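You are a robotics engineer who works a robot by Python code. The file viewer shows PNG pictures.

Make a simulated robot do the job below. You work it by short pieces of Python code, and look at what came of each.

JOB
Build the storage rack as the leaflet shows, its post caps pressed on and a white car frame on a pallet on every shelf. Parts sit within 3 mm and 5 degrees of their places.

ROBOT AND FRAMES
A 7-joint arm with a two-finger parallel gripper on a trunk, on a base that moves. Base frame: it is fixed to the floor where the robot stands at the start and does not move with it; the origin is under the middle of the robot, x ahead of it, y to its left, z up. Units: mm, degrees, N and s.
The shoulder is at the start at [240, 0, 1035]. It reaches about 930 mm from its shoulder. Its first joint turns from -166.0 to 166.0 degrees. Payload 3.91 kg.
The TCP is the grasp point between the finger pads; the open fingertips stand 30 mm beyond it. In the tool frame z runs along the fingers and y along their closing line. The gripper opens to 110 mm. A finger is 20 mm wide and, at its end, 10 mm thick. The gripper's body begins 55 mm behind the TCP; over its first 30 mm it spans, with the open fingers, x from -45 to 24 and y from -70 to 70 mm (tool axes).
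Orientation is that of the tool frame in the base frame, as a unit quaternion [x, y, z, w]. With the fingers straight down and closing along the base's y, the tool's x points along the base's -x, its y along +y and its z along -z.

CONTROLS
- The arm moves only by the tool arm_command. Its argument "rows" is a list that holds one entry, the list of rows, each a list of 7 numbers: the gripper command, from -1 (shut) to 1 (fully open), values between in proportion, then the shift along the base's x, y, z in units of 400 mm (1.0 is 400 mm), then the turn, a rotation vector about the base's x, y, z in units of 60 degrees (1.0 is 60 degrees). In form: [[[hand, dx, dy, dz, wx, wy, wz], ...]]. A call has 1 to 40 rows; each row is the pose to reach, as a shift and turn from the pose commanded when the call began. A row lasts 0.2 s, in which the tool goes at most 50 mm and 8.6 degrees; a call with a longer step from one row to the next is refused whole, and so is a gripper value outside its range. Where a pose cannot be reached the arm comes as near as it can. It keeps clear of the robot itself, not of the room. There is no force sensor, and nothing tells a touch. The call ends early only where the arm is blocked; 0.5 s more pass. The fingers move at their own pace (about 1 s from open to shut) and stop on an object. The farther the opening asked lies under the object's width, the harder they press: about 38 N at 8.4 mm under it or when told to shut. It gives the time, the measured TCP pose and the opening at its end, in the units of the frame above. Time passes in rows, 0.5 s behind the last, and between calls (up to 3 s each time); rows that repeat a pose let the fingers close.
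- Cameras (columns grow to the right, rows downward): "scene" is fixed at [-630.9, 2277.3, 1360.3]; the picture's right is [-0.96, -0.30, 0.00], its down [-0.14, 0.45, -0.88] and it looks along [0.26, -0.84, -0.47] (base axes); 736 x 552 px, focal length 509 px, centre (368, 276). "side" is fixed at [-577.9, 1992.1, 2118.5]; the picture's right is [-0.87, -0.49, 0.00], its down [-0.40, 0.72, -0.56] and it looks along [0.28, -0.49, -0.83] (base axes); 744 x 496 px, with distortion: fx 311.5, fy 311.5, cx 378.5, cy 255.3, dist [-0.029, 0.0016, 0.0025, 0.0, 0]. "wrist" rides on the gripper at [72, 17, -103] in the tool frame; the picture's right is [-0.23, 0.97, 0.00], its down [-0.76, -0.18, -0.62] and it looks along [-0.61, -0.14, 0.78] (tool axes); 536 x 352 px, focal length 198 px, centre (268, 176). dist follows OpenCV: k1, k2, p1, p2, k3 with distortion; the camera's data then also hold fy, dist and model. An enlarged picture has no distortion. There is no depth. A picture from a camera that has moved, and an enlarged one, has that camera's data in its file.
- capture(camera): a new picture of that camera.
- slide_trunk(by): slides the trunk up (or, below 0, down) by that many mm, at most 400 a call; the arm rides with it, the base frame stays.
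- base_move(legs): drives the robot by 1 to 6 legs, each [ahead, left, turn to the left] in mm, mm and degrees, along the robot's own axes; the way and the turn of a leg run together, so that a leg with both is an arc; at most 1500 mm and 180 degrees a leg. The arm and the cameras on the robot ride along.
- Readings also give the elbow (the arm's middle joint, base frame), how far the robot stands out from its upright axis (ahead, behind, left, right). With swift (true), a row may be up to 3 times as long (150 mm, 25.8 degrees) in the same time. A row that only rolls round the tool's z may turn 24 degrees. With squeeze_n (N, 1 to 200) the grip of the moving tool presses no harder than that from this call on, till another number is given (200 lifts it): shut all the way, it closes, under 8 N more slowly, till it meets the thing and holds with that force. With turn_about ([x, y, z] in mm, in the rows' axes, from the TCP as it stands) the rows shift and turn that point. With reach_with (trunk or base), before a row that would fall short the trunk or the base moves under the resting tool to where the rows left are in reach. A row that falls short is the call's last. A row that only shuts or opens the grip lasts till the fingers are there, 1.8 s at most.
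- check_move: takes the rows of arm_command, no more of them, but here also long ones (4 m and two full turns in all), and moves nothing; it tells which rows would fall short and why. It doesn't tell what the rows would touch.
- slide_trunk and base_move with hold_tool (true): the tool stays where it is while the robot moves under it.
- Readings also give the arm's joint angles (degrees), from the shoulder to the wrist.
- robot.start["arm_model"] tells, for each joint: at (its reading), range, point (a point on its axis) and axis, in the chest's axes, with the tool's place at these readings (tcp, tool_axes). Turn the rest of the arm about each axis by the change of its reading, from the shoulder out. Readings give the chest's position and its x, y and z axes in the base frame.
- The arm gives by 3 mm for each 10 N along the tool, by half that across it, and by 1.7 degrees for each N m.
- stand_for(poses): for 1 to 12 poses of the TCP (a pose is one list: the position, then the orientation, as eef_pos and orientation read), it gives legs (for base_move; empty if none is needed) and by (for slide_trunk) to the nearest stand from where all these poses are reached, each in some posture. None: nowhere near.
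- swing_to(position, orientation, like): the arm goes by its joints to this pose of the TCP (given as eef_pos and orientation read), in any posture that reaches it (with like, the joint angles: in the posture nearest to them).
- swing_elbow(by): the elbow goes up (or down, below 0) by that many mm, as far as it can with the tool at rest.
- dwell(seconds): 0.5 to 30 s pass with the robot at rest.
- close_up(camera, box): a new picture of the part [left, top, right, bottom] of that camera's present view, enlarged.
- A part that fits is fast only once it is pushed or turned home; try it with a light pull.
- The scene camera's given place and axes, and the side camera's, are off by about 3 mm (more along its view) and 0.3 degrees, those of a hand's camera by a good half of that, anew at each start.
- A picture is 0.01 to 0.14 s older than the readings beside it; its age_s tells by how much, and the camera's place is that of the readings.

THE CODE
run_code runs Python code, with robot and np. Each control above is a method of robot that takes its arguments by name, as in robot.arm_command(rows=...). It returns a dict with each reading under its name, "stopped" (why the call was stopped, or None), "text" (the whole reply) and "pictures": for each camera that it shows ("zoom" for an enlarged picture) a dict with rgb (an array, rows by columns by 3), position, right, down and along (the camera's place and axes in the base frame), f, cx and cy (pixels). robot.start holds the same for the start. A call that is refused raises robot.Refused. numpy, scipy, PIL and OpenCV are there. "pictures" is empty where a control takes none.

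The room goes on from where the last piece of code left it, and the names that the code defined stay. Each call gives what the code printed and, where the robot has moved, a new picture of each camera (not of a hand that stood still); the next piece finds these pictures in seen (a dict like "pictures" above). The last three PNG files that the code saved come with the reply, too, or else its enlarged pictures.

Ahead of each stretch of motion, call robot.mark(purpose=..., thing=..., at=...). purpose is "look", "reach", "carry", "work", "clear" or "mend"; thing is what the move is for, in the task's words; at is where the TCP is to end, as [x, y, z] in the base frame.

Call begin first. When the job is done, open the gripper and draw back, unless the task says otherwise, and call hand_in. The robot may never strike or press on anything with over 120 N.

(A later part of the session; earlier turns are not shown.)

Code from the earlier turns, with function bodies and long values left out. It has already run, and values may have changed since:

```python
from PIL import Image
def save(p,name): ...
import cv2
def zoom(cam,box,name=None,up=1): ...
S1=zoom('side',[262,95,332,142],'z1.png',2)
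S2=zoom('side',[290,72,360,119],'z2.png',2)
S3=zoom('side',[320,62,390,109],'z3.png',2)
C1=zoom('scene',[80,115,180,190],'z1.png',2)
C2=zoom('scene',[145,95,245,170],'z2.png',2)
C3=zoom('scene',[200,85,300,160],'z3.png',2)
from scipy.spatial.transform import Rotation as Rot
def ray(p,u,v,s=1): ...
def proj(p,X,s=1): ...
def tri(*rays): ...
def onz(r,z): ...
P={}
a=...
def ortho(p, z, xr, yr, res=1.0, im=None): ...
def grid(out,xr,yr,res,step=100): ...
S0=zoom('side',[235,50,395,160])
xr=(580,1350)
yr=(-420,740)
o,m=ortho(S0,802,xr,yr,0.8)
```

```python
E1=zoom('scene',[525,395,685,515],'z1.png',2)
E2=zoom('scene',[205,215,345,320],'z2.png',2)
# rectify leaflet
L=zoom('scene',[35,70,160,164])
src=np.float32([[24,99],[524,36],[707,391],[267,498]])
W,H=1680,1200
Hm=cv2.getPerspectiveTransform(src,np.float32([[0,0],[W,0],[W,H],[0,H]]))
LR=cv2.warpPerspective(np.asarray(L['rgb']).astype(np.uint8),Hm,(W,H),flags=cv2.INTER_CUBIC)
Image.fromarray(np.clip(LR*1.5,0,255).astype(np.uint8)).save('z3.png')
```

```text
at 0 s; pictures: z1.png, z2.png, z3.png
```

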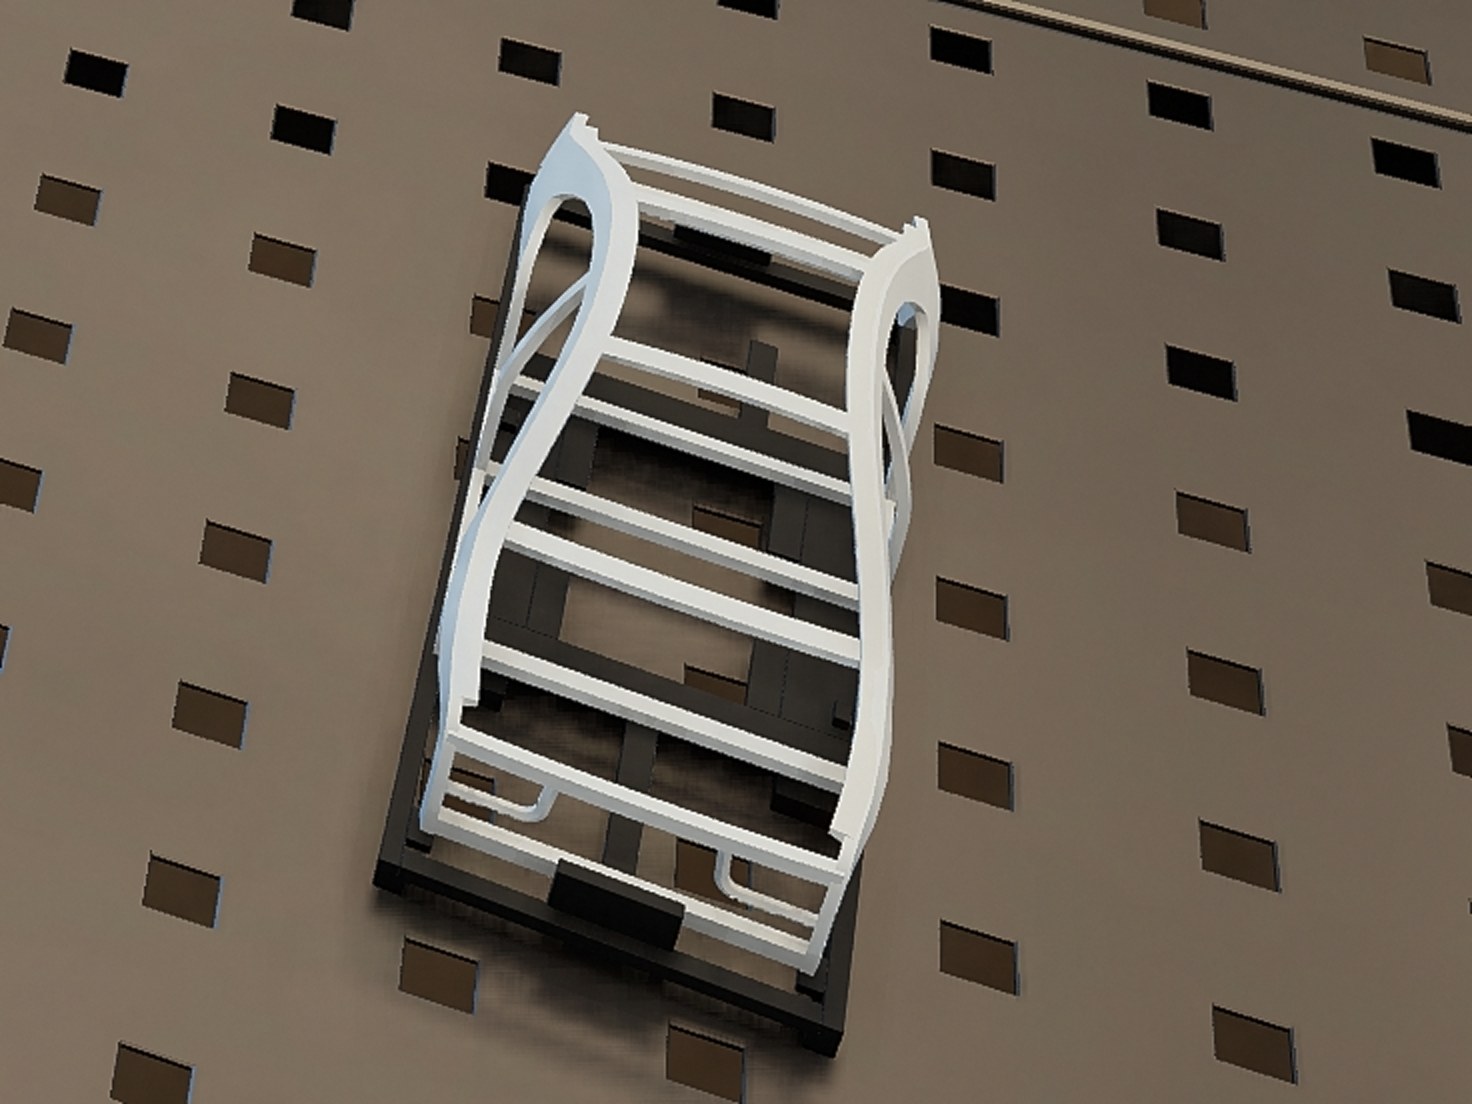

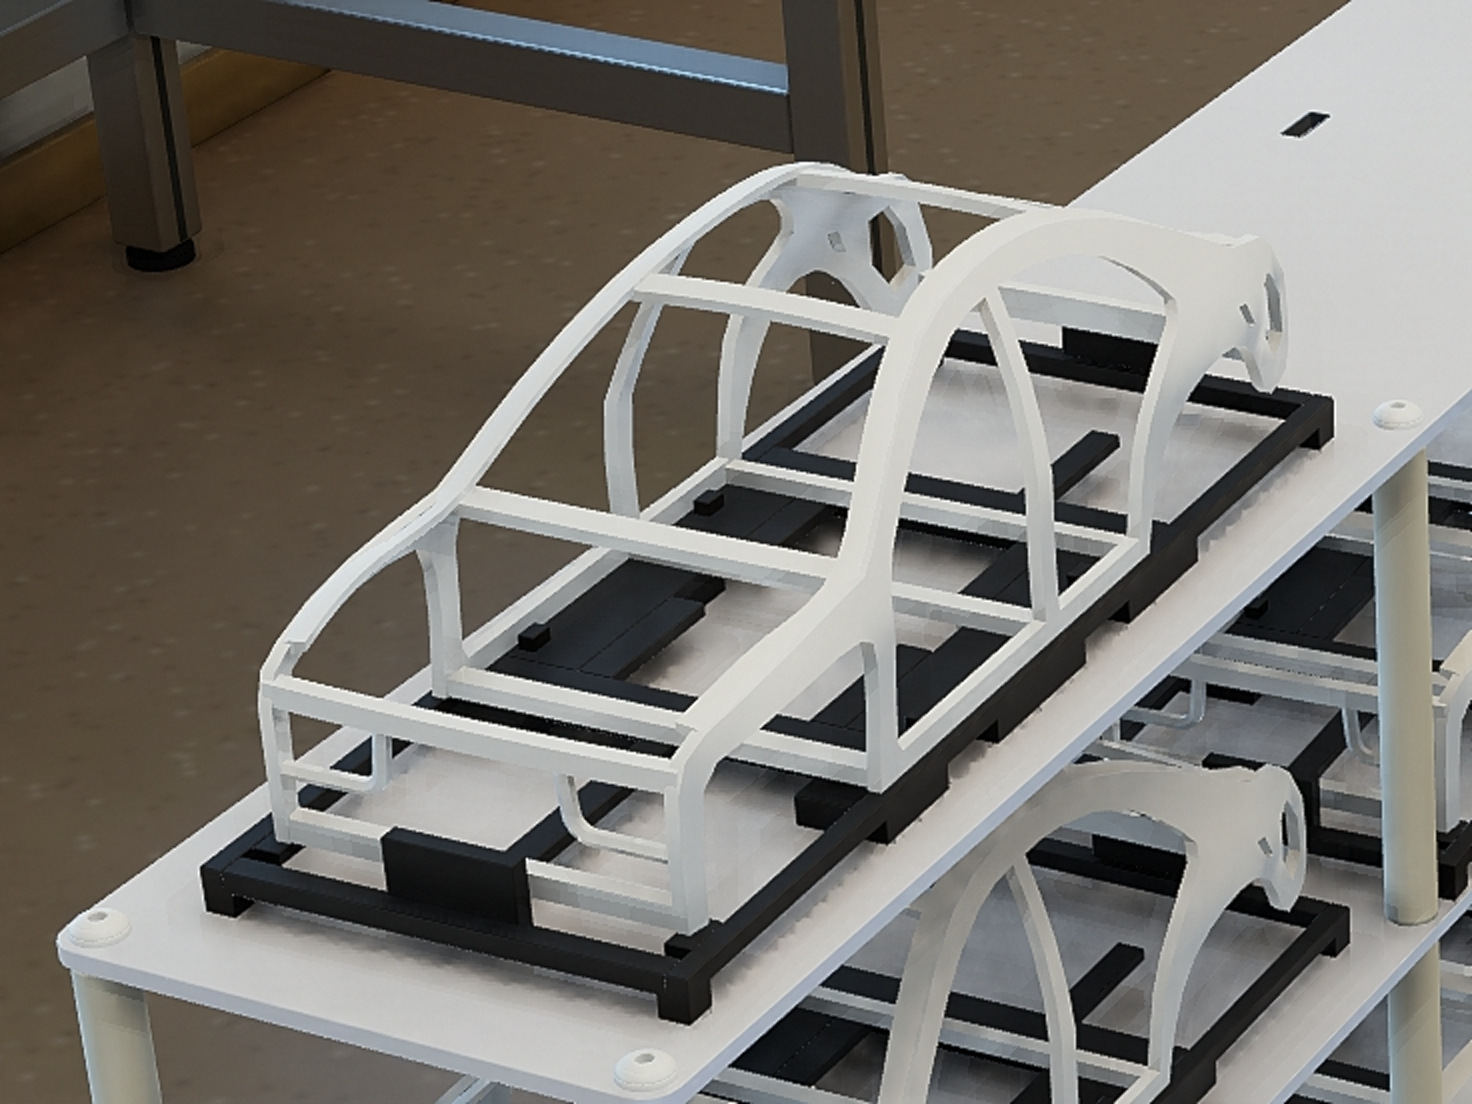

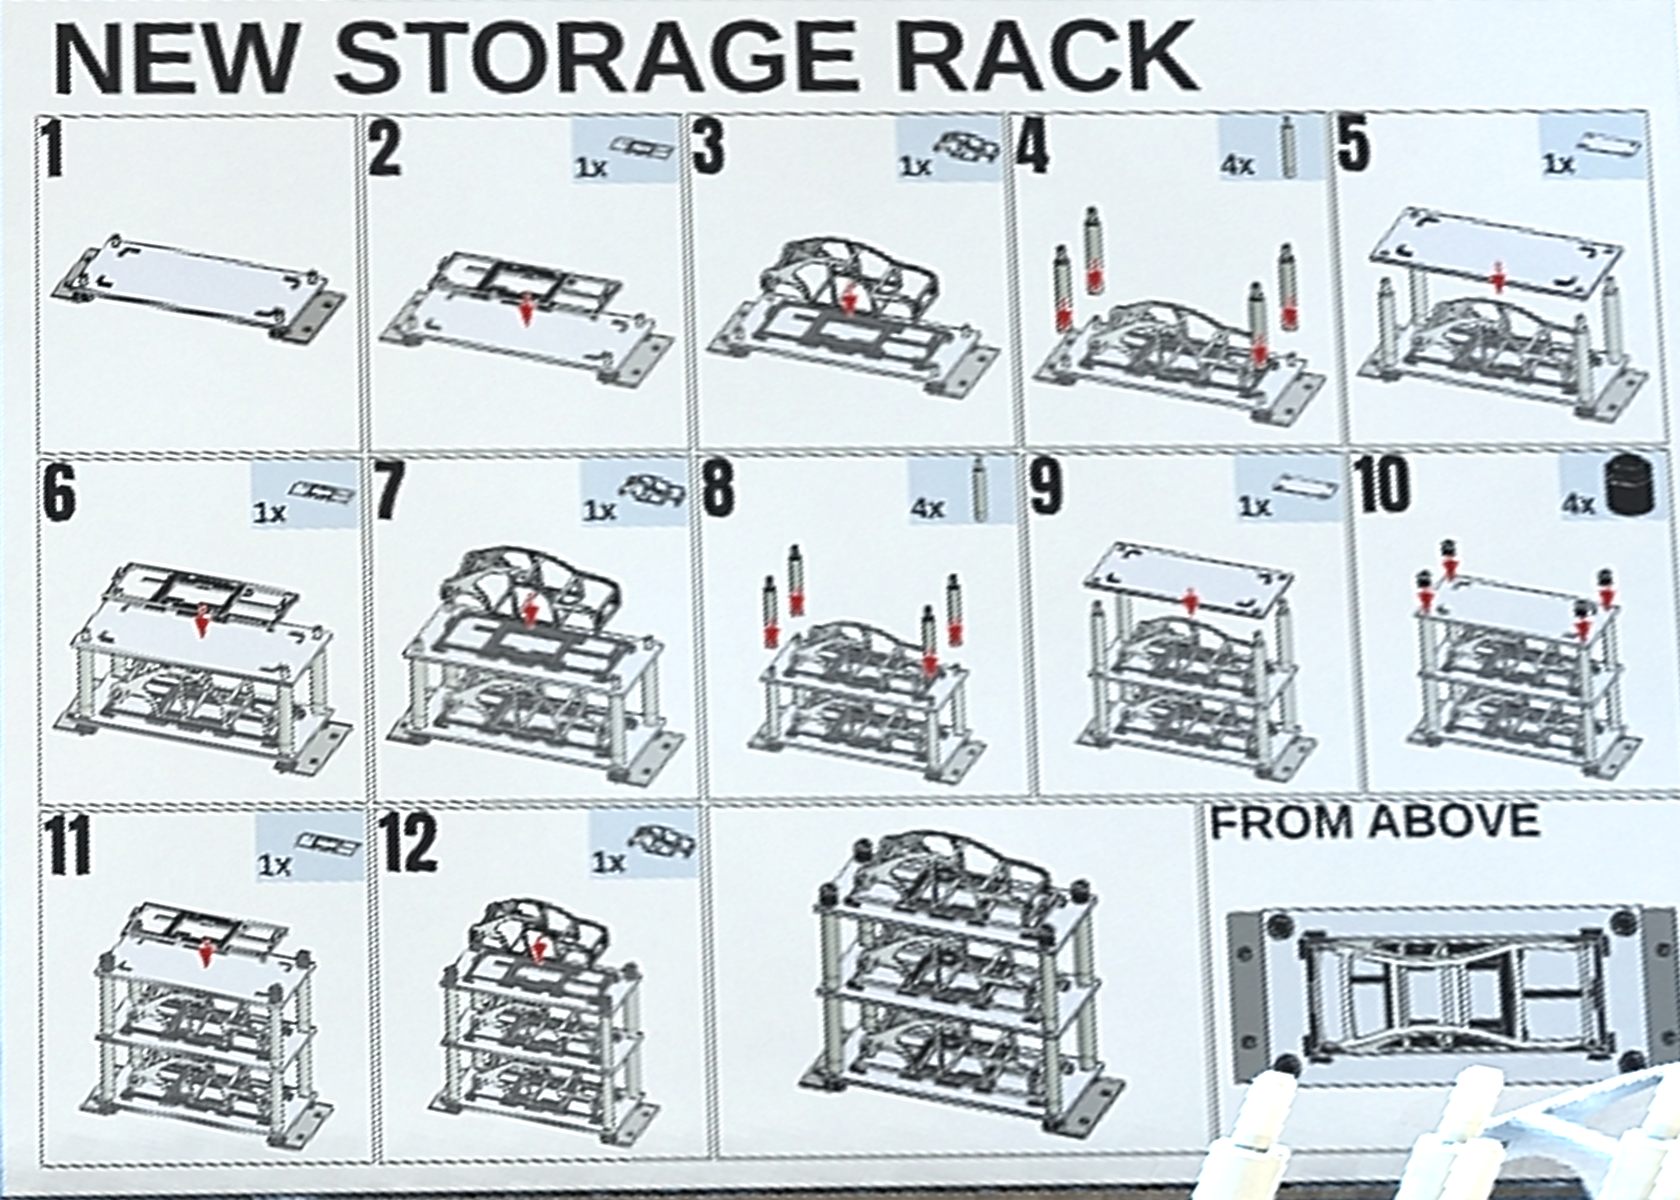

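```python
def Rpsi(psi): return Rot.from_euler('z',psi,degrees=True)*Rot.from_quat([0,1,0,0])
def pose(p,psi): return list(map(float,p))+list(map(float,Rpsi(psi).as_quat()))
ps=[pose([1010,585,832],-186),pose([990,500,832],-6),pose([990,-290,850],-186),pose([1150,30,845],-96),pose([708,-10,835],-96),pose([1104,-91,835],-96),pose([778,79,880],-96),pose([827,171,1100],-96)]
print(robot.stand_for(poses=ps)['text'])
robot.mark(purpose='reach',thing='first pallet',at=[775,369,1151])
r=robot.base_move(legs=[[265,150,0]])
print(r['text'])
```

```text
legs: [[450.0, 300.0, 0.0]]
by: -100.0
time_s: 2.3
eef_pos: [776.6, 368.1, 1152.0]
orientation: [0.003, 1.0, 0.0, 0.0]
gripper_width: 110.1
joint angles: [26.8, 117.2, -55.2, 109.4, -50.6, 109.0, -81.8]
elbow: [792.6, 31.7, 1218.3]
trunk travel left (down, up): [-550.0, 132.0]
robot x, y, heading: [264.7, 149.0, -0.3]
stands out: [602.0, 340.0, 340.0, 340.0]
chest position: [404.1, 150.1, 1035.1]
chest axes: [[1.0, -0.0045, -0.0004], [0.0045, 1.0, -0.0001], [0.0004, 0.0001, 1.0]]
at 2 s; pictures: scene, wrist, side
```

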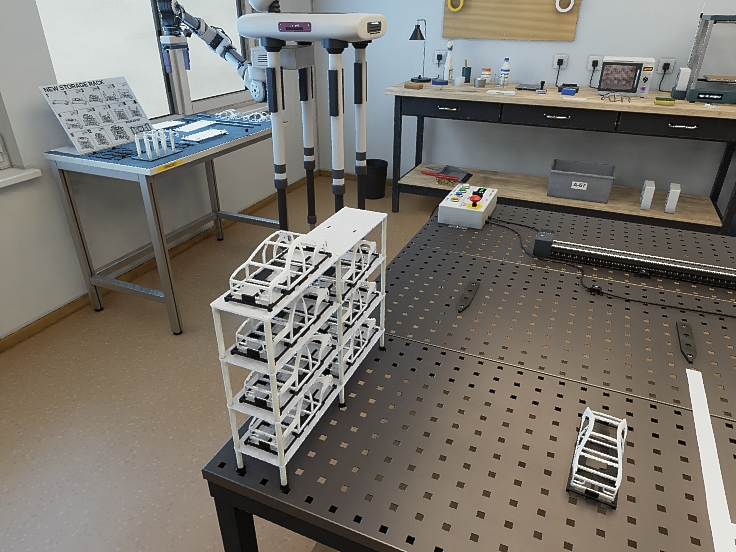

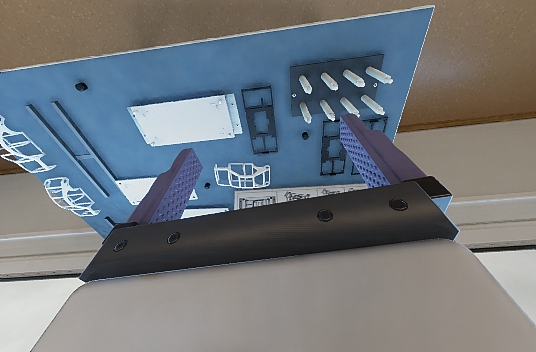

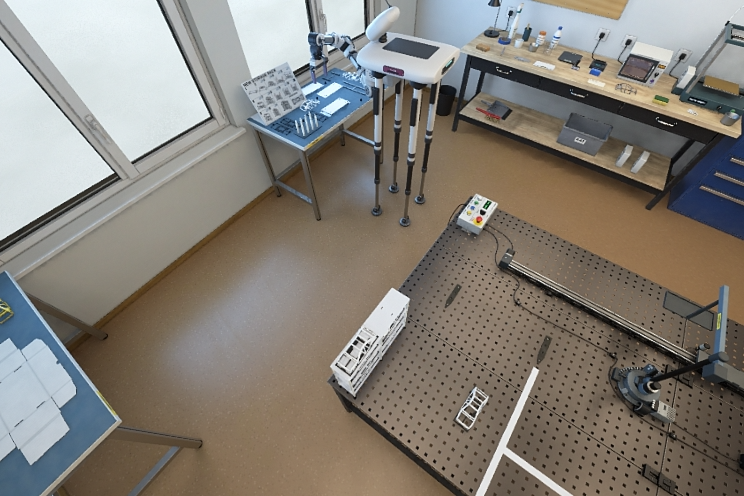

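```python
print({k:v for k,v in seen['wrist'].items() if k!='rgb'})
print({k:v for k,v in robot.start['pictures']['wrist'].items() if k!='rgb'})
print(r['eef_pos'],r['orientation'])
cmdP=np.array(r['eef_pos'],float); cmdR=Rot.from_quat(r['orientation'])
def row(P,R,g): return [float(g)]+list(map(float,(np.array(P)-cmdP)/400))+list(map(float,(R*cmdR.inv()).as_rotvec(degrees=True)/60))
def chk(seq):
    return robot.check_move(rows=[[row(p,Rpsi(s),1) for p,s in seq]])['text']
for seq in [[([877,335,832],-6),([827,171,900],-96),([827,171,850],-96)],
            [([990,500,900],-6),([990,500,832],-6)],
            [([900,500,1000],-96),([1010,585,900],-186),([1010,585,832],-186)],
            [([827,171,1000],-96),([1150,30,900],-96),([1150,30,845],-96)],
            [([827,171,1000],-96),([990,-290,900],-186),([990,-290,850],-186)],
            [([827,171,1000],-96),([708,-10,900],-96),([708,-10,835],-96)],
            [([827,171,1000],-96),([1104,-91,900],-96),([1104,-91,835],-96)]]:
    print(chk(seq))
W1a=zoom('wrist',[120,70,290,182],'z1.png',3)
W1b=zoom('wrist',[270,40,420,140],'z2.png',3)
W1c=zoom('wrist',[0,70,210,230],'z3.png',3)
```

```text
{'position': array([ 703.7,  383.7, 1254.9]), 'right': array([ 0.23,  0.97, -0.  ]), 'down': array([ 0.76, -0.18,  0.62]), 'along': array([ 0.6 , -0.15, -0.78]), 'f': 197.6, 'cx': 268.0, 'cy': 176.0, 'age_s': 0.054}
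{'position': array([ 437.7,  235.8, 1254.4]), 'right': array([0.23, 0.97, 0.  ]), 'down': array([ 0.76, -0.18,  0.62]), 'along': array([ 0.61, -0.14, -0.78]), 'f': 197.6, 'cx': 268.0, 'cy': 176.0, 'age_s': 0.028}
[776.6, 368.1, 1152.0] [0.003, 1.0, 0.0, 0.0]
every row is in reach
every row is in reach
would fall short: row 2, 3 (row 2: joint 7 at its end (1 is at the shoulder); short by 66.0 mm and 104.0 degrees; another posture of the arm reaches the last pose; with reach_with the robot looks for a place from which the rows are in reach)
every row is in reach
would fall short: row 2, 3 (row 2: joint 7 at its end (1 is at the shoulder); short by 272.0 mm and 147.0 degrees; another posture of the arm reaches the last pose; with reach_with the robot looks for a place from which the rows are in reach)
would fall short: row 2, 3 (row 2: joint 4 at its end (1 is at the shoulder); short by 46.0 mm and 0.0 degrees; the last pose is in reach with the trunk moved by -100.0 mm; with reach_with the robot looks for a place from which the rows are in reach)
every row is in reach
at 2 s; pictures: scene, wrist, side, z1.png, z2.png, z3.png
```

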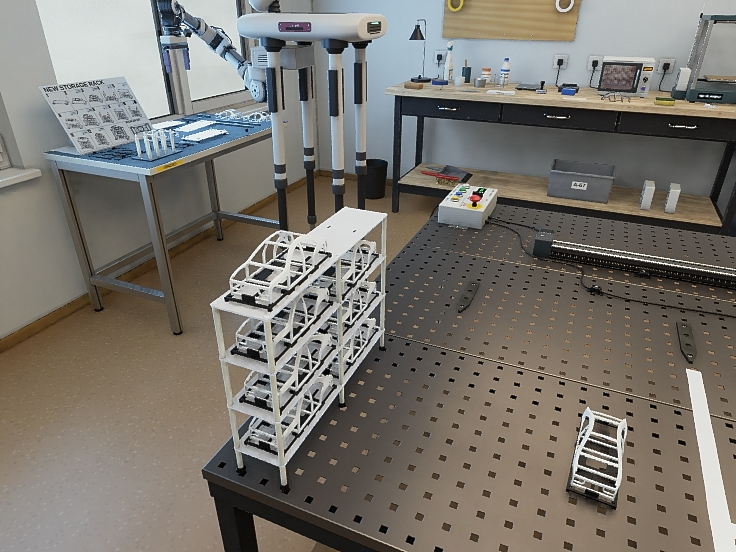

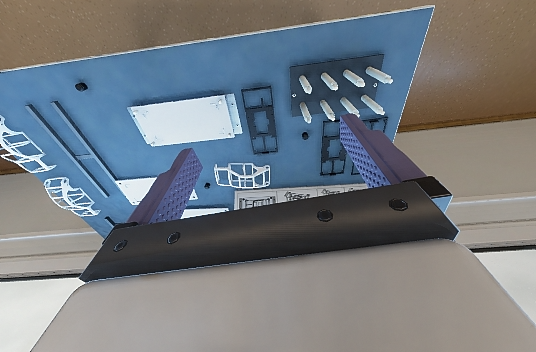

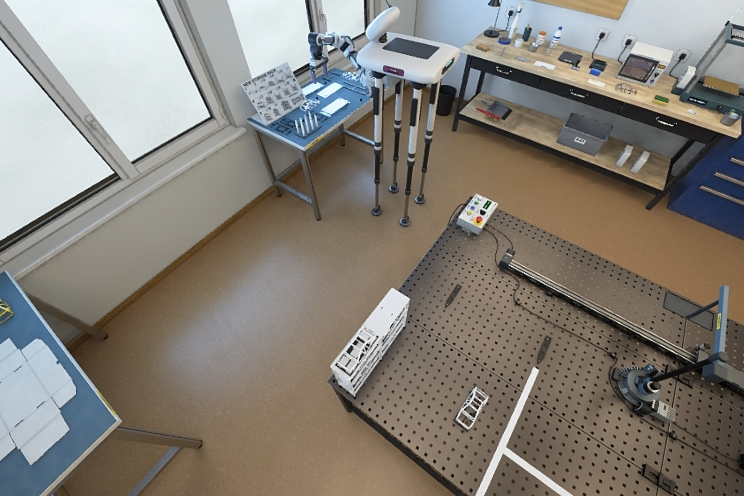

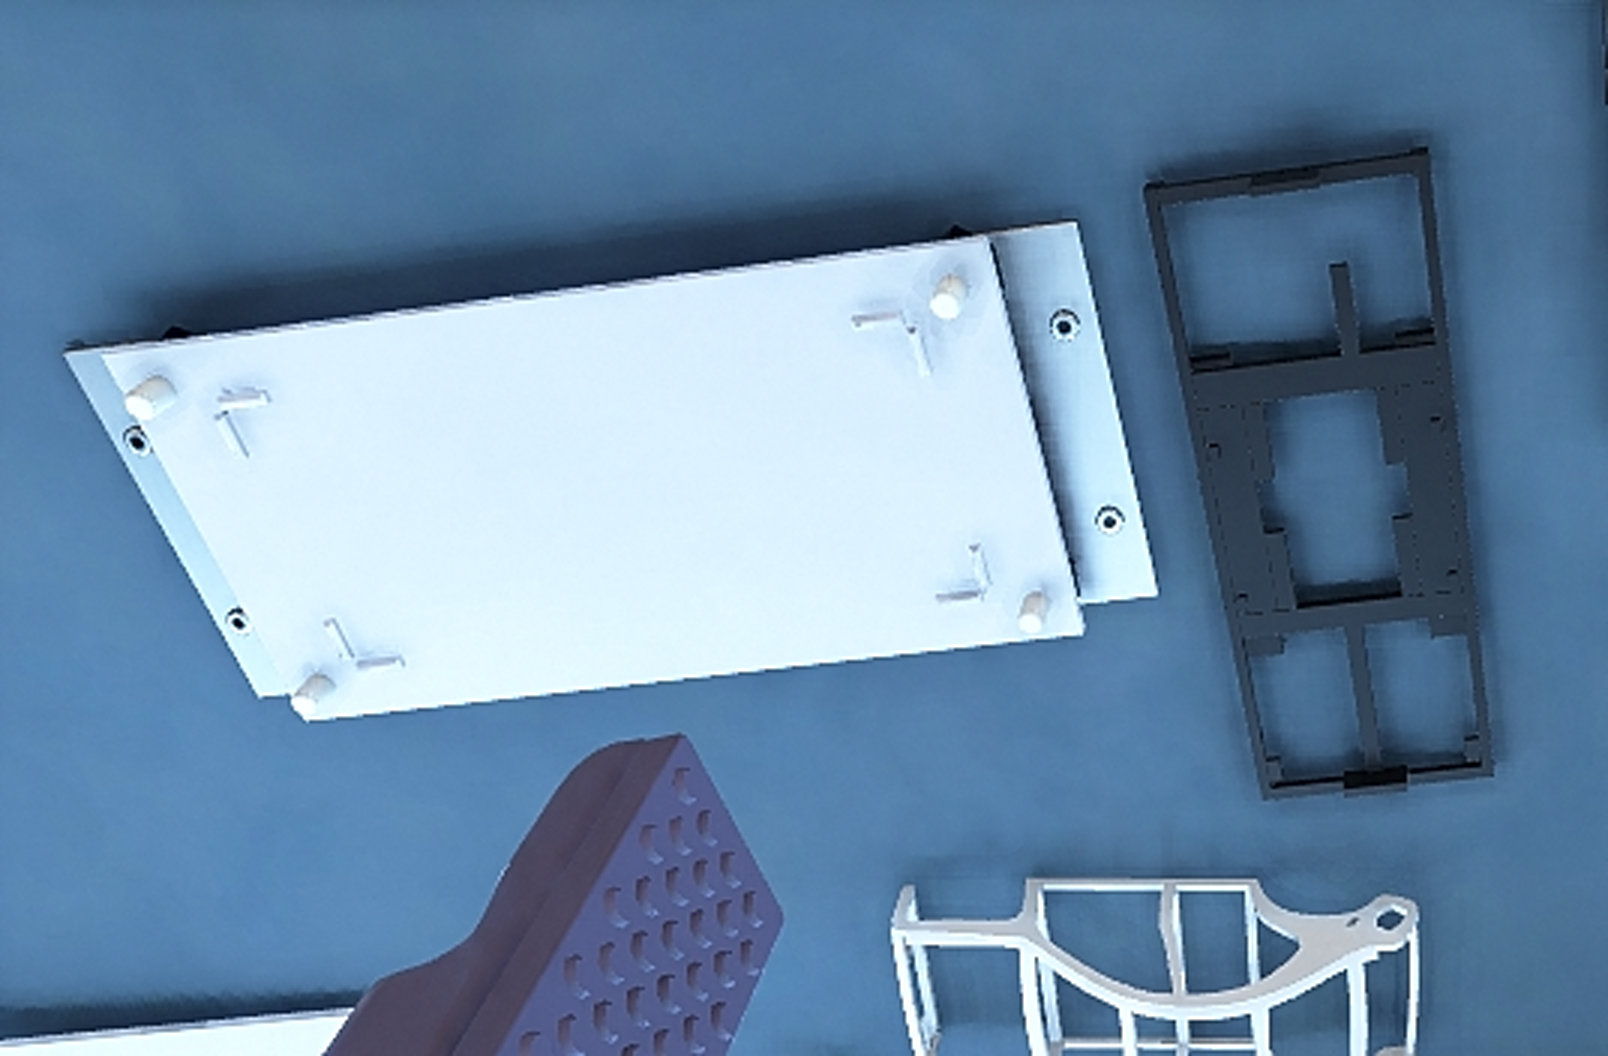

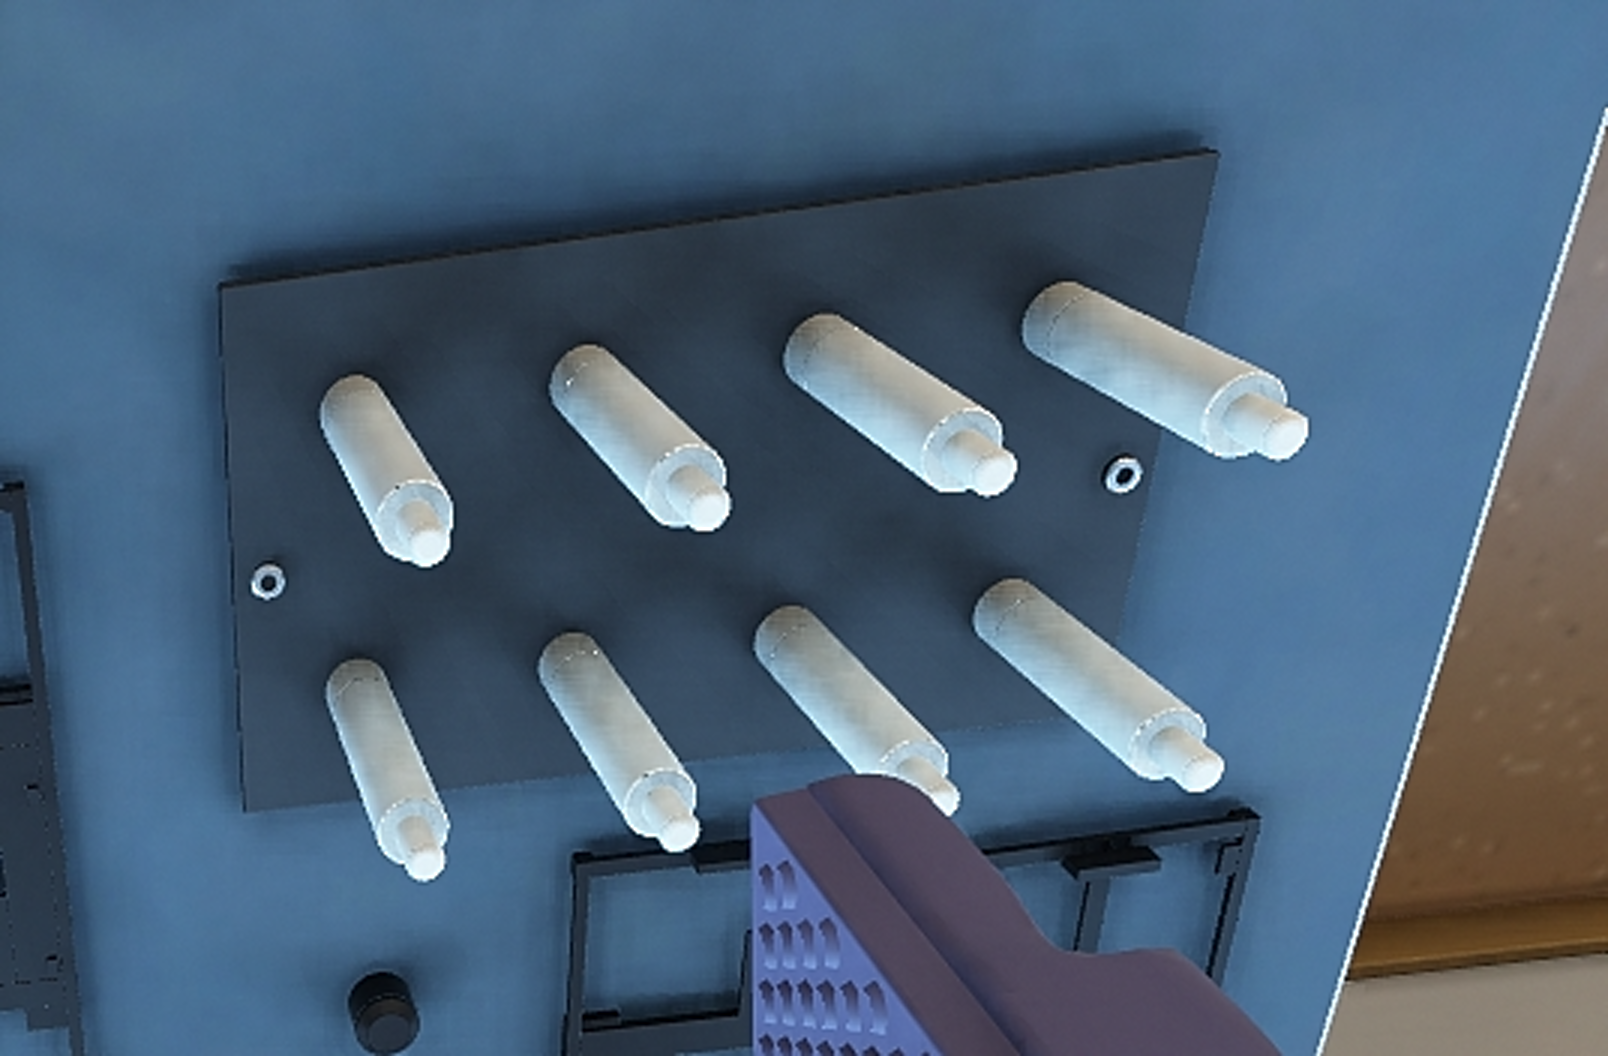

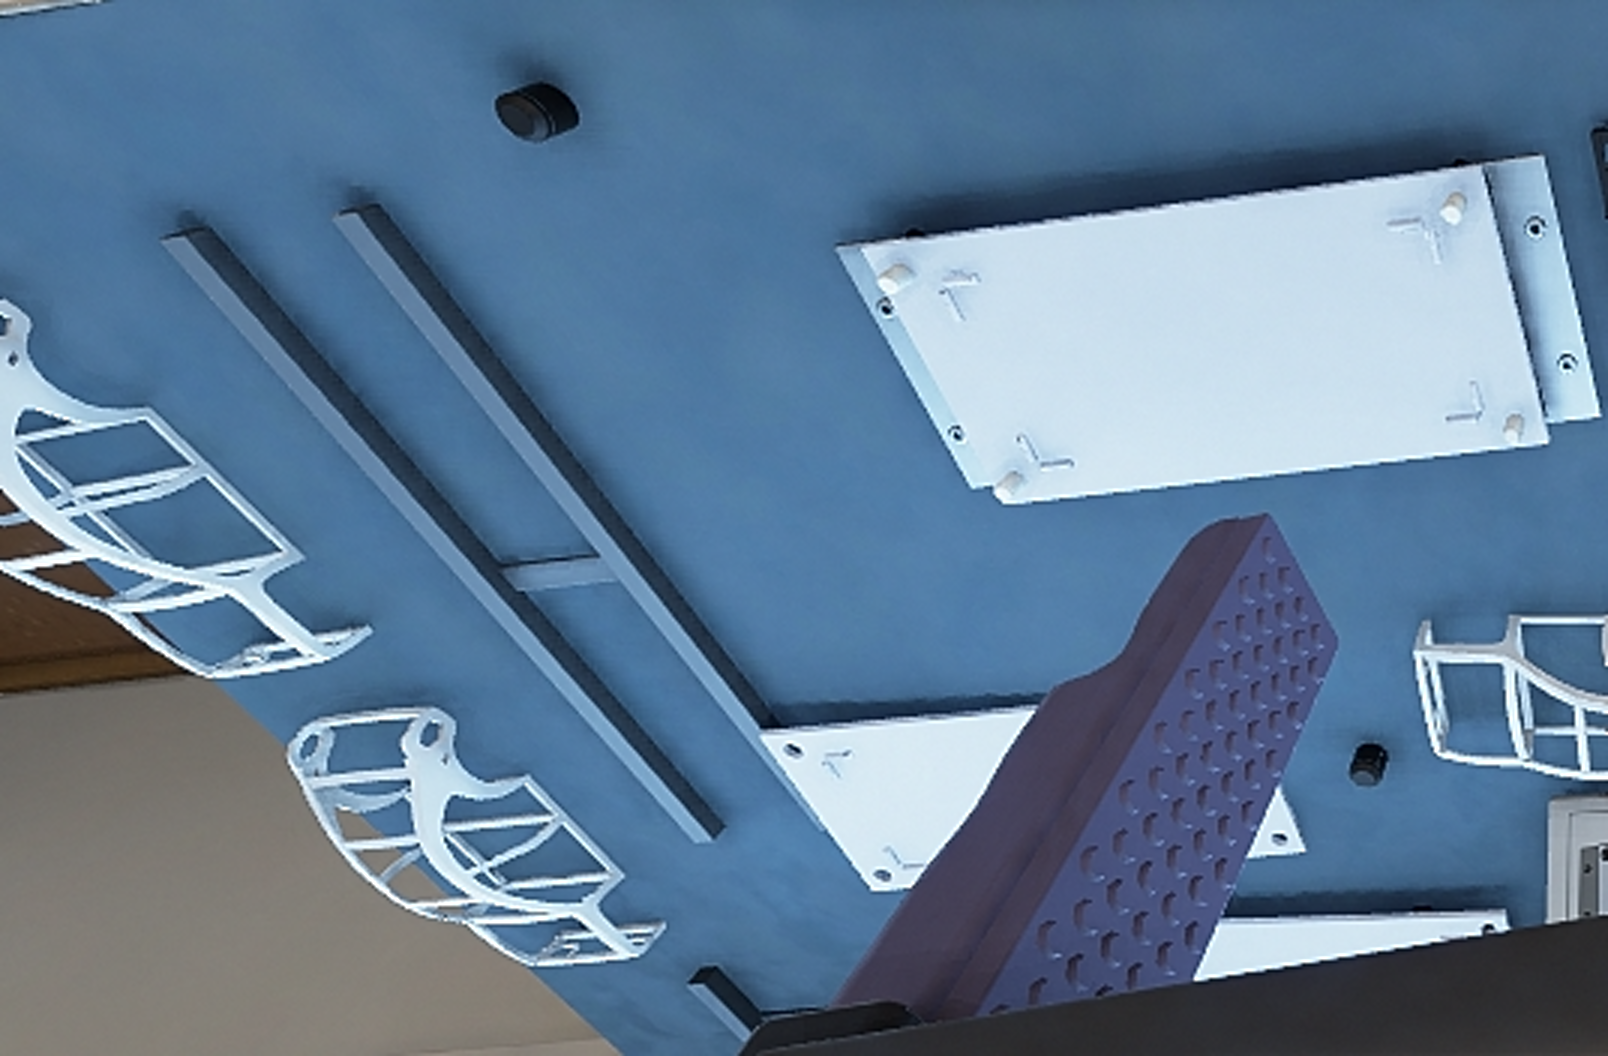

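```python
cmdPsi=-0.3
def row(P,psi,g): return [float(g)]+list(map(float,(np.array(P)-cmdP)/400))+[0,0,float((psi-cmdPsi)/60)]
def chk(seq):
    return robot.check_move(rows=[[row(p,s,1) for p,s in seq]])['text']
mid=([827,171,1000],-96)
for seq in [[([900,500,1000],-96),([1010,585,900],-186),([1010,585,832],-186)],
            [mid,([990,-290,900],-186),([990,-290,850],-186)],
            [mid,([990,-290,900],-6),([990,-290,850],-6)],
            [mid,([800,-280,900],-6),([800,-280,850],-6)],
            [mid,([800,-280,900],-186),([800,-280,850],-186),([827,171,1000],-276)],
            [mid,([778,79,950],-96),([778,79,900],-96),([778,79,870],-96)],
            [mid,([798,272,950],-96),([798,272,900],-96),([798,272,870],-96)],
            [mid,([827,171,900],-96),([827,171,845],-96)],
            [mid,([827,171,1120],-96)],
            [mid,([740,-40,900],-96),([730,-10,835],-96),([708,-10,835],-96)],
            ]:
    print(seq[-1],chk(seq))
```

```text
([1010, 585, 832], -186) every row is in reach
([990, -290, 850], -186) every row is in reach
([990, -290, 850], -6) would fall short: row 2, 3 (row 2: joint 7 at its end (1 is at the shoulder); short by 35.0 mm and 7.0 degrees; another posture of the arm reaches the last pose; with reach_with the robot looks for a place from which the rows are in reach)
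([800, -280, 850], -6) would fall short: row 2, 3 (row 2: joint 7 at its end (1 is at the shoulder); short by 20.0 mm and 4.0 degrees; another posture of the arm reaches the last pose; with reach_with the robot looks for a place from which the rows are in reach)
([827, 171, 1000], -276) every row is in reach
([778, 79, 870], -96) every row is in reach
([798, 272, 870], -96) every row is in reach
([827, 171, 845], -96) every row is in reach
([827, 171, 1120], -96) every row is in reach
([708, -10, 835], -96) would fall short: row 4 (row 4: joint 4 at its end (1 is at the shoulder); short by 19.0 mm and 0.0 degrees; the last pose is in reach with the trunk moved by -100.0 mm; with reach_with the robot looks for a place from which the rows are in reach)
at 2 s; pictures: scene, wrist, side
```

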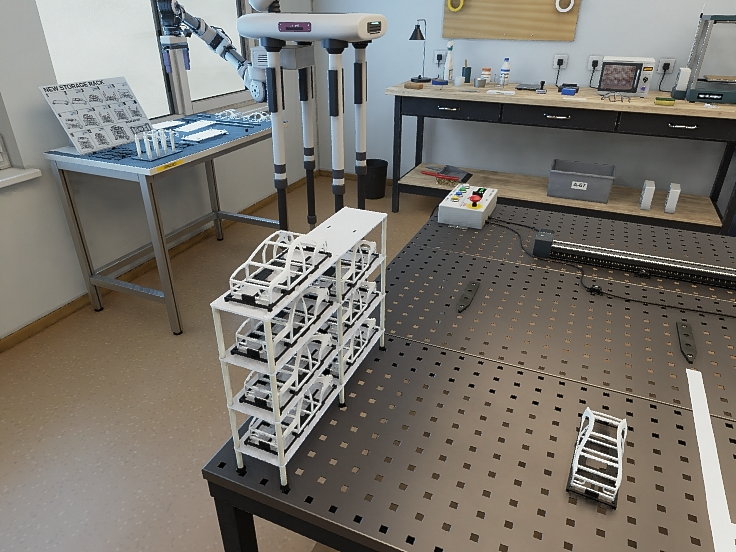

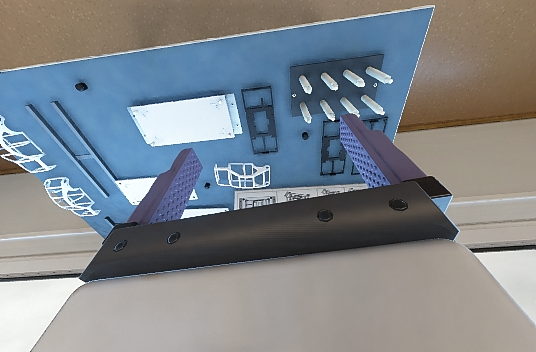

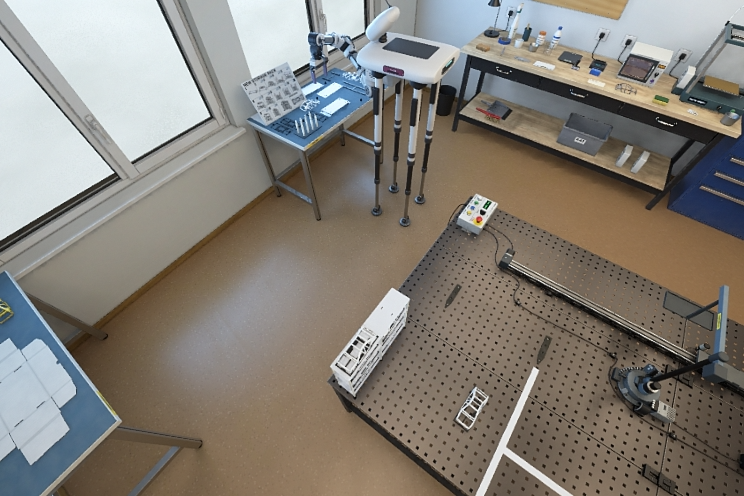

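```python
print({k:v for k,v in W1a.items() if k!='rgb'}); print(repr(W1a['along'].tolist()))
for n,rs in [('pinFL',[(S2,869,845,2),(C2,775,623,2),(W1a,946,300,3)]),
             ('pinBL',[(S2,703,771,2),(C2,572,596,2),(W1a,1029,619,3)]),
             ('pinBR',[(S2,1043,542,2),(C2,974,480,2),(W1a,306,700,3)]),
             ('pinFR',[(S2,1205,607,2),(C2,1168,499,2),(W1a,141,404,3)]),
             ('boltFL',[(S2,806,914,2),(C2,700,702,2),(W1a,1063,327,3)]),
             ('boltBL',[(S2,704,871,2),(C2,574,686,2),(W1a,1108,521,3)]),
             ('hb1',[(S1,796,846,2),(C1,906,637,2),(W1b,1123,475,3)]),
             ]:
    R_=[ray(*a) for a in rs]
    print(n,tri(*R_),tri(R_[0],R_[2]),tri(R_[1],R_[2]))
for z in (806,810):
    c=np.array([onz(ray(W1a,u,v,3),z) for u,v in [(1145,186),(1428,154),(1493,773),(1263,798)]])
    print(z,c,c.mean(0),[np.linalg.norm(c[i]-c[(i+1)%4]).round(1) for i in range(4)])
```

```text
{'position': array([ 703.7,  383.7, 1254.9]), 'right': array([ 0.23,  0.97, -0.  ]), 'down': array([ 0.76, -0.18,  0.62]), 'along': array([ 0.6 , -0.15, -0.78]), 'f': 621.0, 'cx': 466.0, 'cy': 333.1, 'age_s': 0.054}
[0.6044, -0.1468, -0.7831]
pinFL (array([814.41, 250.61, 819.94]), [6.57, 5.34, 1.98]) (array([817.16, 244.77, 809.61]), [1.66, 1.66]) (array([815.96, 251.18, 824.22]), [1.52, 1.52])
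pinBL (array([894.17, 241.39, 821.03]), [6.8, 5.4, 2.21]) (array([898.68, 234.69, 809.96]), [2.23, 2.23]) (array([895.66, 241.73, 825.01]), [1.85, 1.85])
pinBR (array([872.08,  48.04, 820.64]), [6.64, 4.82, 2.61]) (array([879.99,  32.48, 804.64]), [0.08, 0.08]) (array([873.42,  49.11, 824.52]), [1.55, 1.55])
pinFR (array([792.65,  56.89, 820.99]), [6.41, 4.77, 2.47]) (array([796.91,  44.92, 808.06]), [0.77, 0.77]) (array([793.94,  58.19, 825.16]), [1.35, 1.35])
boltFL (array([832.8 , 269.25, 798.03]), [6.82, 5.63, 2.09]) (array([835.7 , 263.76, 787.45]), [1.78, 1.78]) (array([834.34, 269.57, 802.48]), [1.75, 1.75])
boltBL (array([882.47, 263.63, 797.95]), [7.46, 5.85, 2.43]) (array([886.85, 257.33, 786.14]), [2.41, 2.41]) (array([884.03, 263.83, 802.55]), [1.75, 1.75])
hb1 (array([862.14, 580.3 , 803.05]), [6.79, 5.53, 2.01]) (array([862.26, 579.59, 798.11]), [3.69, 3.69]) (array([864.56, 579.47, 806.41]), [1.88, 1.88])
806 [[805.95 298.67 806.  ]
 [814.31 363.1  806.  ]
 [977.48 344.4  806.  ]
 [970.45 279.32 806.  ]] [892.05 321.37 806.  ] [np.float64(65.0), np.float64(164.2), np.float64(65.5), np.float64(165.6)]
810 [[805.04 299.43 810.  ]
 [813.32 363.29 810.  ]
 [975.04 344.75 810.  ]
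 [968.08 280.25 810.  ]] [890.37 321.93 810.  ] [np.float64(64.4), np.float64(162.8), np.float64(64.9), np.float64(164.2)]
at 2 s; pictures: none, as the robot has not moved
```

```python
cmdT=np.zeros(3); cmdW=110.0; LOG=[]
def Rfull(psi,t): return Rot.from_rotvec(t,degrees=True)*Rpsi(psi)
cmdR=Rfull(cmdPsi,cmdT)
def plan(wps,vmax=1.0,vend=0.25,acc=0.3):
    # wps: dicts P, psi, w, t, r (blend radius mm), v (speed factor of the leg that ends here)
    st=[np.r_[cmdP,cmdPsi,cmdT,cmdW]]; rs=[0]; vs=[]
    for w in wps:
        q=st[-1].copy()
        if 'P' in w:q[:3]=w['P']
        if 'psi' in w:q[3]=w['psi']
        if 't' in w:q[4:7]=w['t']
        if 'w' in w:q[7]=w['w']
        st.append(q); rs.append(w.get('r',25)); vs.append(w.get('v',vmax))
    pts=[st[0]];vv=[vs[0]]
    def line(a,b,v):
        for k in np.linspace(0,1,60)[1:]: pts.append(a+(b-a)*k); vv.append(v)
    cur=st[0]
    for i in range(1,len(st)):
        if i<len(st)-1 and rs[i]>0:
            l0=np.linalg.norm((st[i]-st[i-1])[:3]); l1=np.linalg.norm((st[i+1]-st[i])[:3])
            a=st[i]+(st[i-1]-st[i])*min(rs[i]/max(l0,1e-6),0.5); b=st[i]+(st[i+1]-st[i])*min(rs[i]/max(l1,1e-6),0.5)
            line(cur,a,vs[i-1])
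            for k in np.linspace(0,1,30)[1:]: pts.append((1-k)**2*a+2*k*(1-k)*st[i]+k*k*b); vv.append(vs[i-1]*(1-k)+vs[i]*k)
            cur=b
        else: line(cur,st[i],vs[i-1]); cur=st[i]
    pts=np.array(pts); vv=np.array(vv); d=np.diff(pts,axis=0)
    ds=np.maximum(np.maximum(np.linalg.norm(d[:,:3],axis=1)/48,np.linalg.norm(d[:,3:7],axis=1)/8.3),1e-7)
    v=vv.copy(); v[0]=min(v[0],vend); v[-1]=min(v[-1],vend*0.5)
    for i in range(1,len(v)): v[i]=min(v[i],np.sqrt(v[i-1]**2+2*acc*ds[i-1]))
    for i in range(len(v)-2,-1,-1): v[i]=min(v[i],np.sqrt(v[i+1]**2+2*acc*ds[i]))
    T=np.r_[0,np.cumsum(ds/((v[1:]+v[:-1])/2))]; n=max(1,int(np.ceil(T[-1])))
    ts=np.linspace(0,T[-1],n+1)[1:]
    return np.stack([np.interp(ts,T,pts[:,j]) for j in range(8)],1)
def torows(Q):
    out=[]
    for q in Q:
        if np.allclose(q[4:7],0) and np.allclose(cmdT,0): rv=np.array([0,0,q[3]-cmdPsi])
        else: rv=(Rfull(q[3],q[4:7])*Rfull(cmdPsi,cmdT).inv()).as_rotvec(degrees=True)
        out.append([float(np.clip(q[7]/55-1,-1,1))]+list(map(float,(q[:3]-cmdP)/400))+list(map(float,rv/60)))
    return out
def run(Q,quiet=False,**kw):
    global cmdP,cmdPsi,cmdT,cmdW,last
    assert len(Q)<=40,len(Q)
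    last=robot.arm_command(rows=[torows(Q)],**kw)
    q=Q[-1]; cmdP=q[:3].copy(); cmdPsi=float(q[3]); cmdT=q[4:7].copy(); cmdW=float(q[7])
    e=(Rot.from_quat(last['orientation'])*Rfull(cmdPsi,cmdT).inv()).as_rotvec(degrees=True)
    LOG.append((cmdP.copy(),cmdPsi,np.array(last['eef_pos']),e,last['gripper_width']))
    print(f"t={last['time_s']} n={len(Q)} cmd {cmdP} psi {cmdPsi:.2f} | err {np.array(last['eef_pos'])-cmdP} rot {e} w={last['gripper_width']} elbow {last['elbow']} j {last['joint angles']}", ('STOPPED '+last['text']) if last['stopped'] else '')
    if last['stopped']: raise RuntimeError('stopped')
    return last
def go(*wps,vmax=1.0,**kw): return run(plan(list(wps),vmax),**kw)
def grip(w,**kw): return run(np.array([np.r_[cmdP,cmdPsi,cmdT,w]]),**kw)
robot.mark(purpose='reach',thing='first pallet',at=[892,321,828])
go(dict(P=[892,321,990],psi=-6.6,w=76,r=60),dict(P=[892,321,885]))
W2a=zoom('wrist',[150,20,390,178],'z1.png',2)
W2b=zoom('wrist',[0,30,240,188],'z2.png',2)
```

```text
t=4.5 n=9 cmd [892. 321. 885.] psi -6.60 | err [-2.5 -0.9 -1.1] rot [0.01 0.23 0.06] w=76.5 elbow [813.0, -35.6, 1074.6] j [35.8, 95.6, -85.1, 119.3, -82.7, 91.5, -89.9]
at 5 s; pictures: scene, wrist, side, z1.png, z2.png
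```

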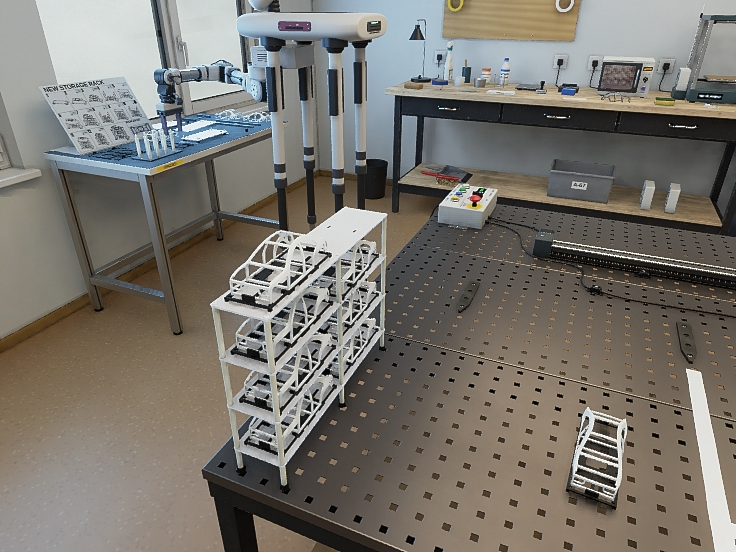

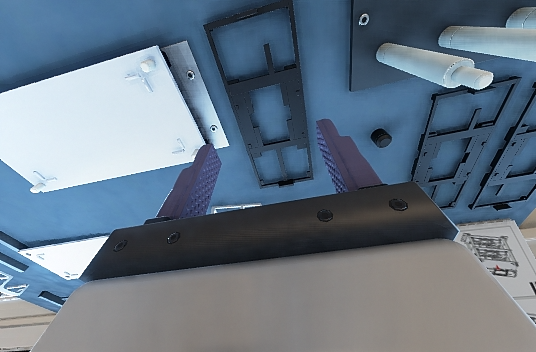

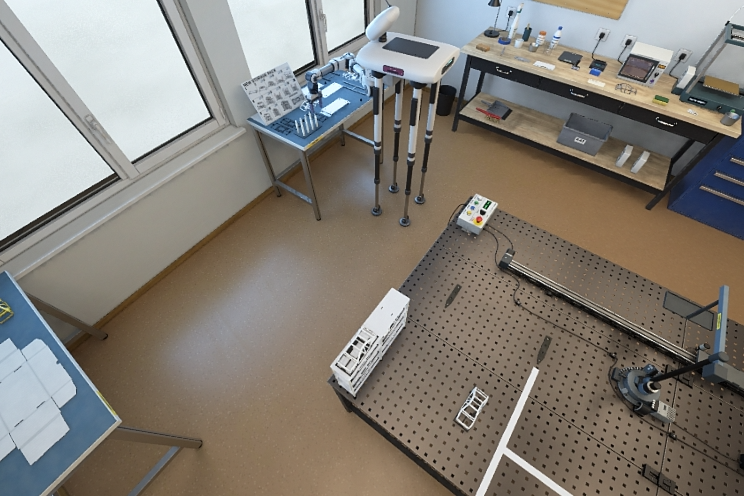

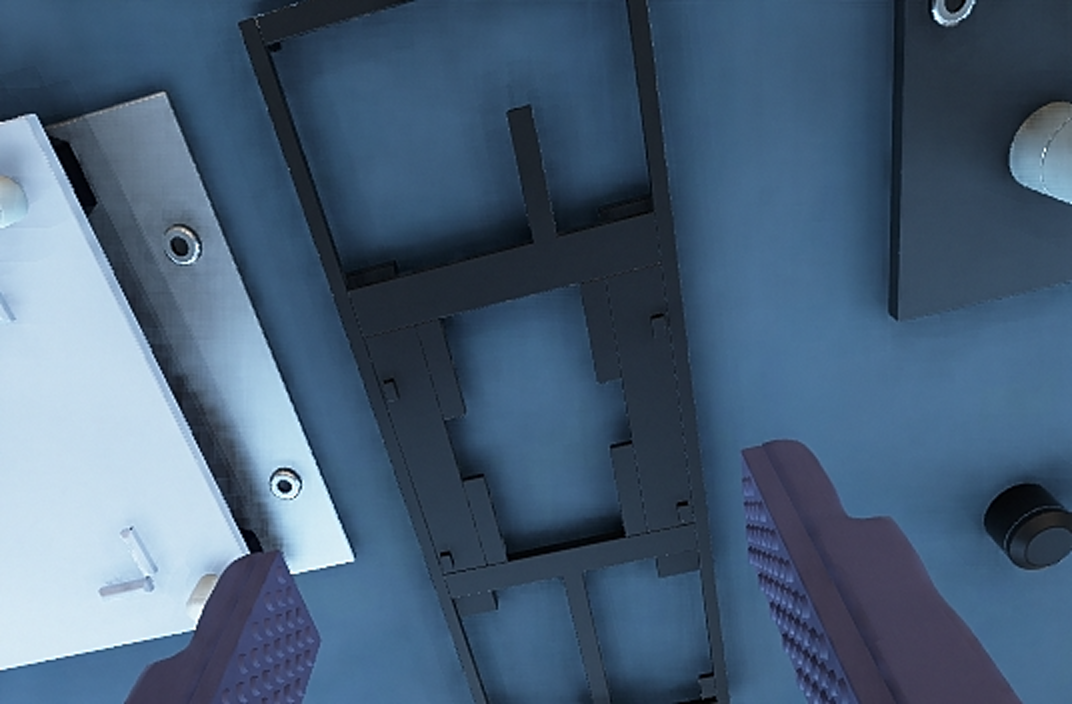

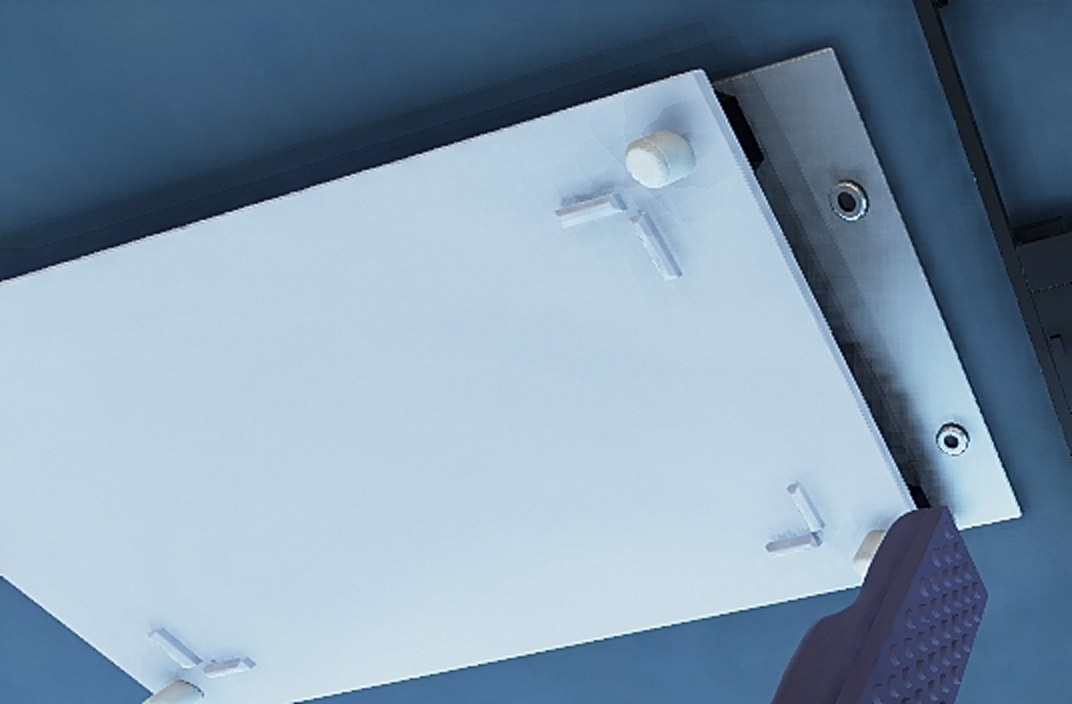

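```python
r0=robot.capture(camera='wrist'); print(r0['text']); print(last['eef_pos'],W2a['position'],W2b['position'],last['pictures']['wrist']['position'])
def U8(p): return np.asarray(p['rgb']).astype(np.uint8)
def crop(p,u,v,h=30,k=6,gain=1.0):
    im=U8(p); M=np.float32([[k,0,k*(h-u+0.5)-0.5],[0,k,k*(h-v+0.5)-0.5]])
    o=cv2.warpAffine(im,M,(2*h*k,2*h*k),flags=cv2.INTER_CUBIC)
    return np.clip(o*gain,0,255).astype(np.uint8)
F2l=zoom('wrist',[180,130,240,170]); F2r=zoom('wrist',[295,105,355,145])
a=np.hstack([U8(F2l),U8(F2r)]); Image.fromarray(np.clip(a*1.6,0,255).astype(np.uint8)).save('z1.png'); print(a.shape)
print({k:v for k,v in F2l.items() if k!='rgb'})
```

```text
taken
Traceback (most recent call last):
  File "code13", line 2, in <module>
    r0=robot.capture(camera='wrist'); print(r0['text']); print(last['eef_pos'],W2a['position'],W2b['position'],last['pictures']['wrist']['position'])
                                                                                                               ~~~~~~~~~~~~~~~~^^^^^^^^^
KeyError: 'wrist'
at 5 s; pictures: none, as the robot has not moved
```

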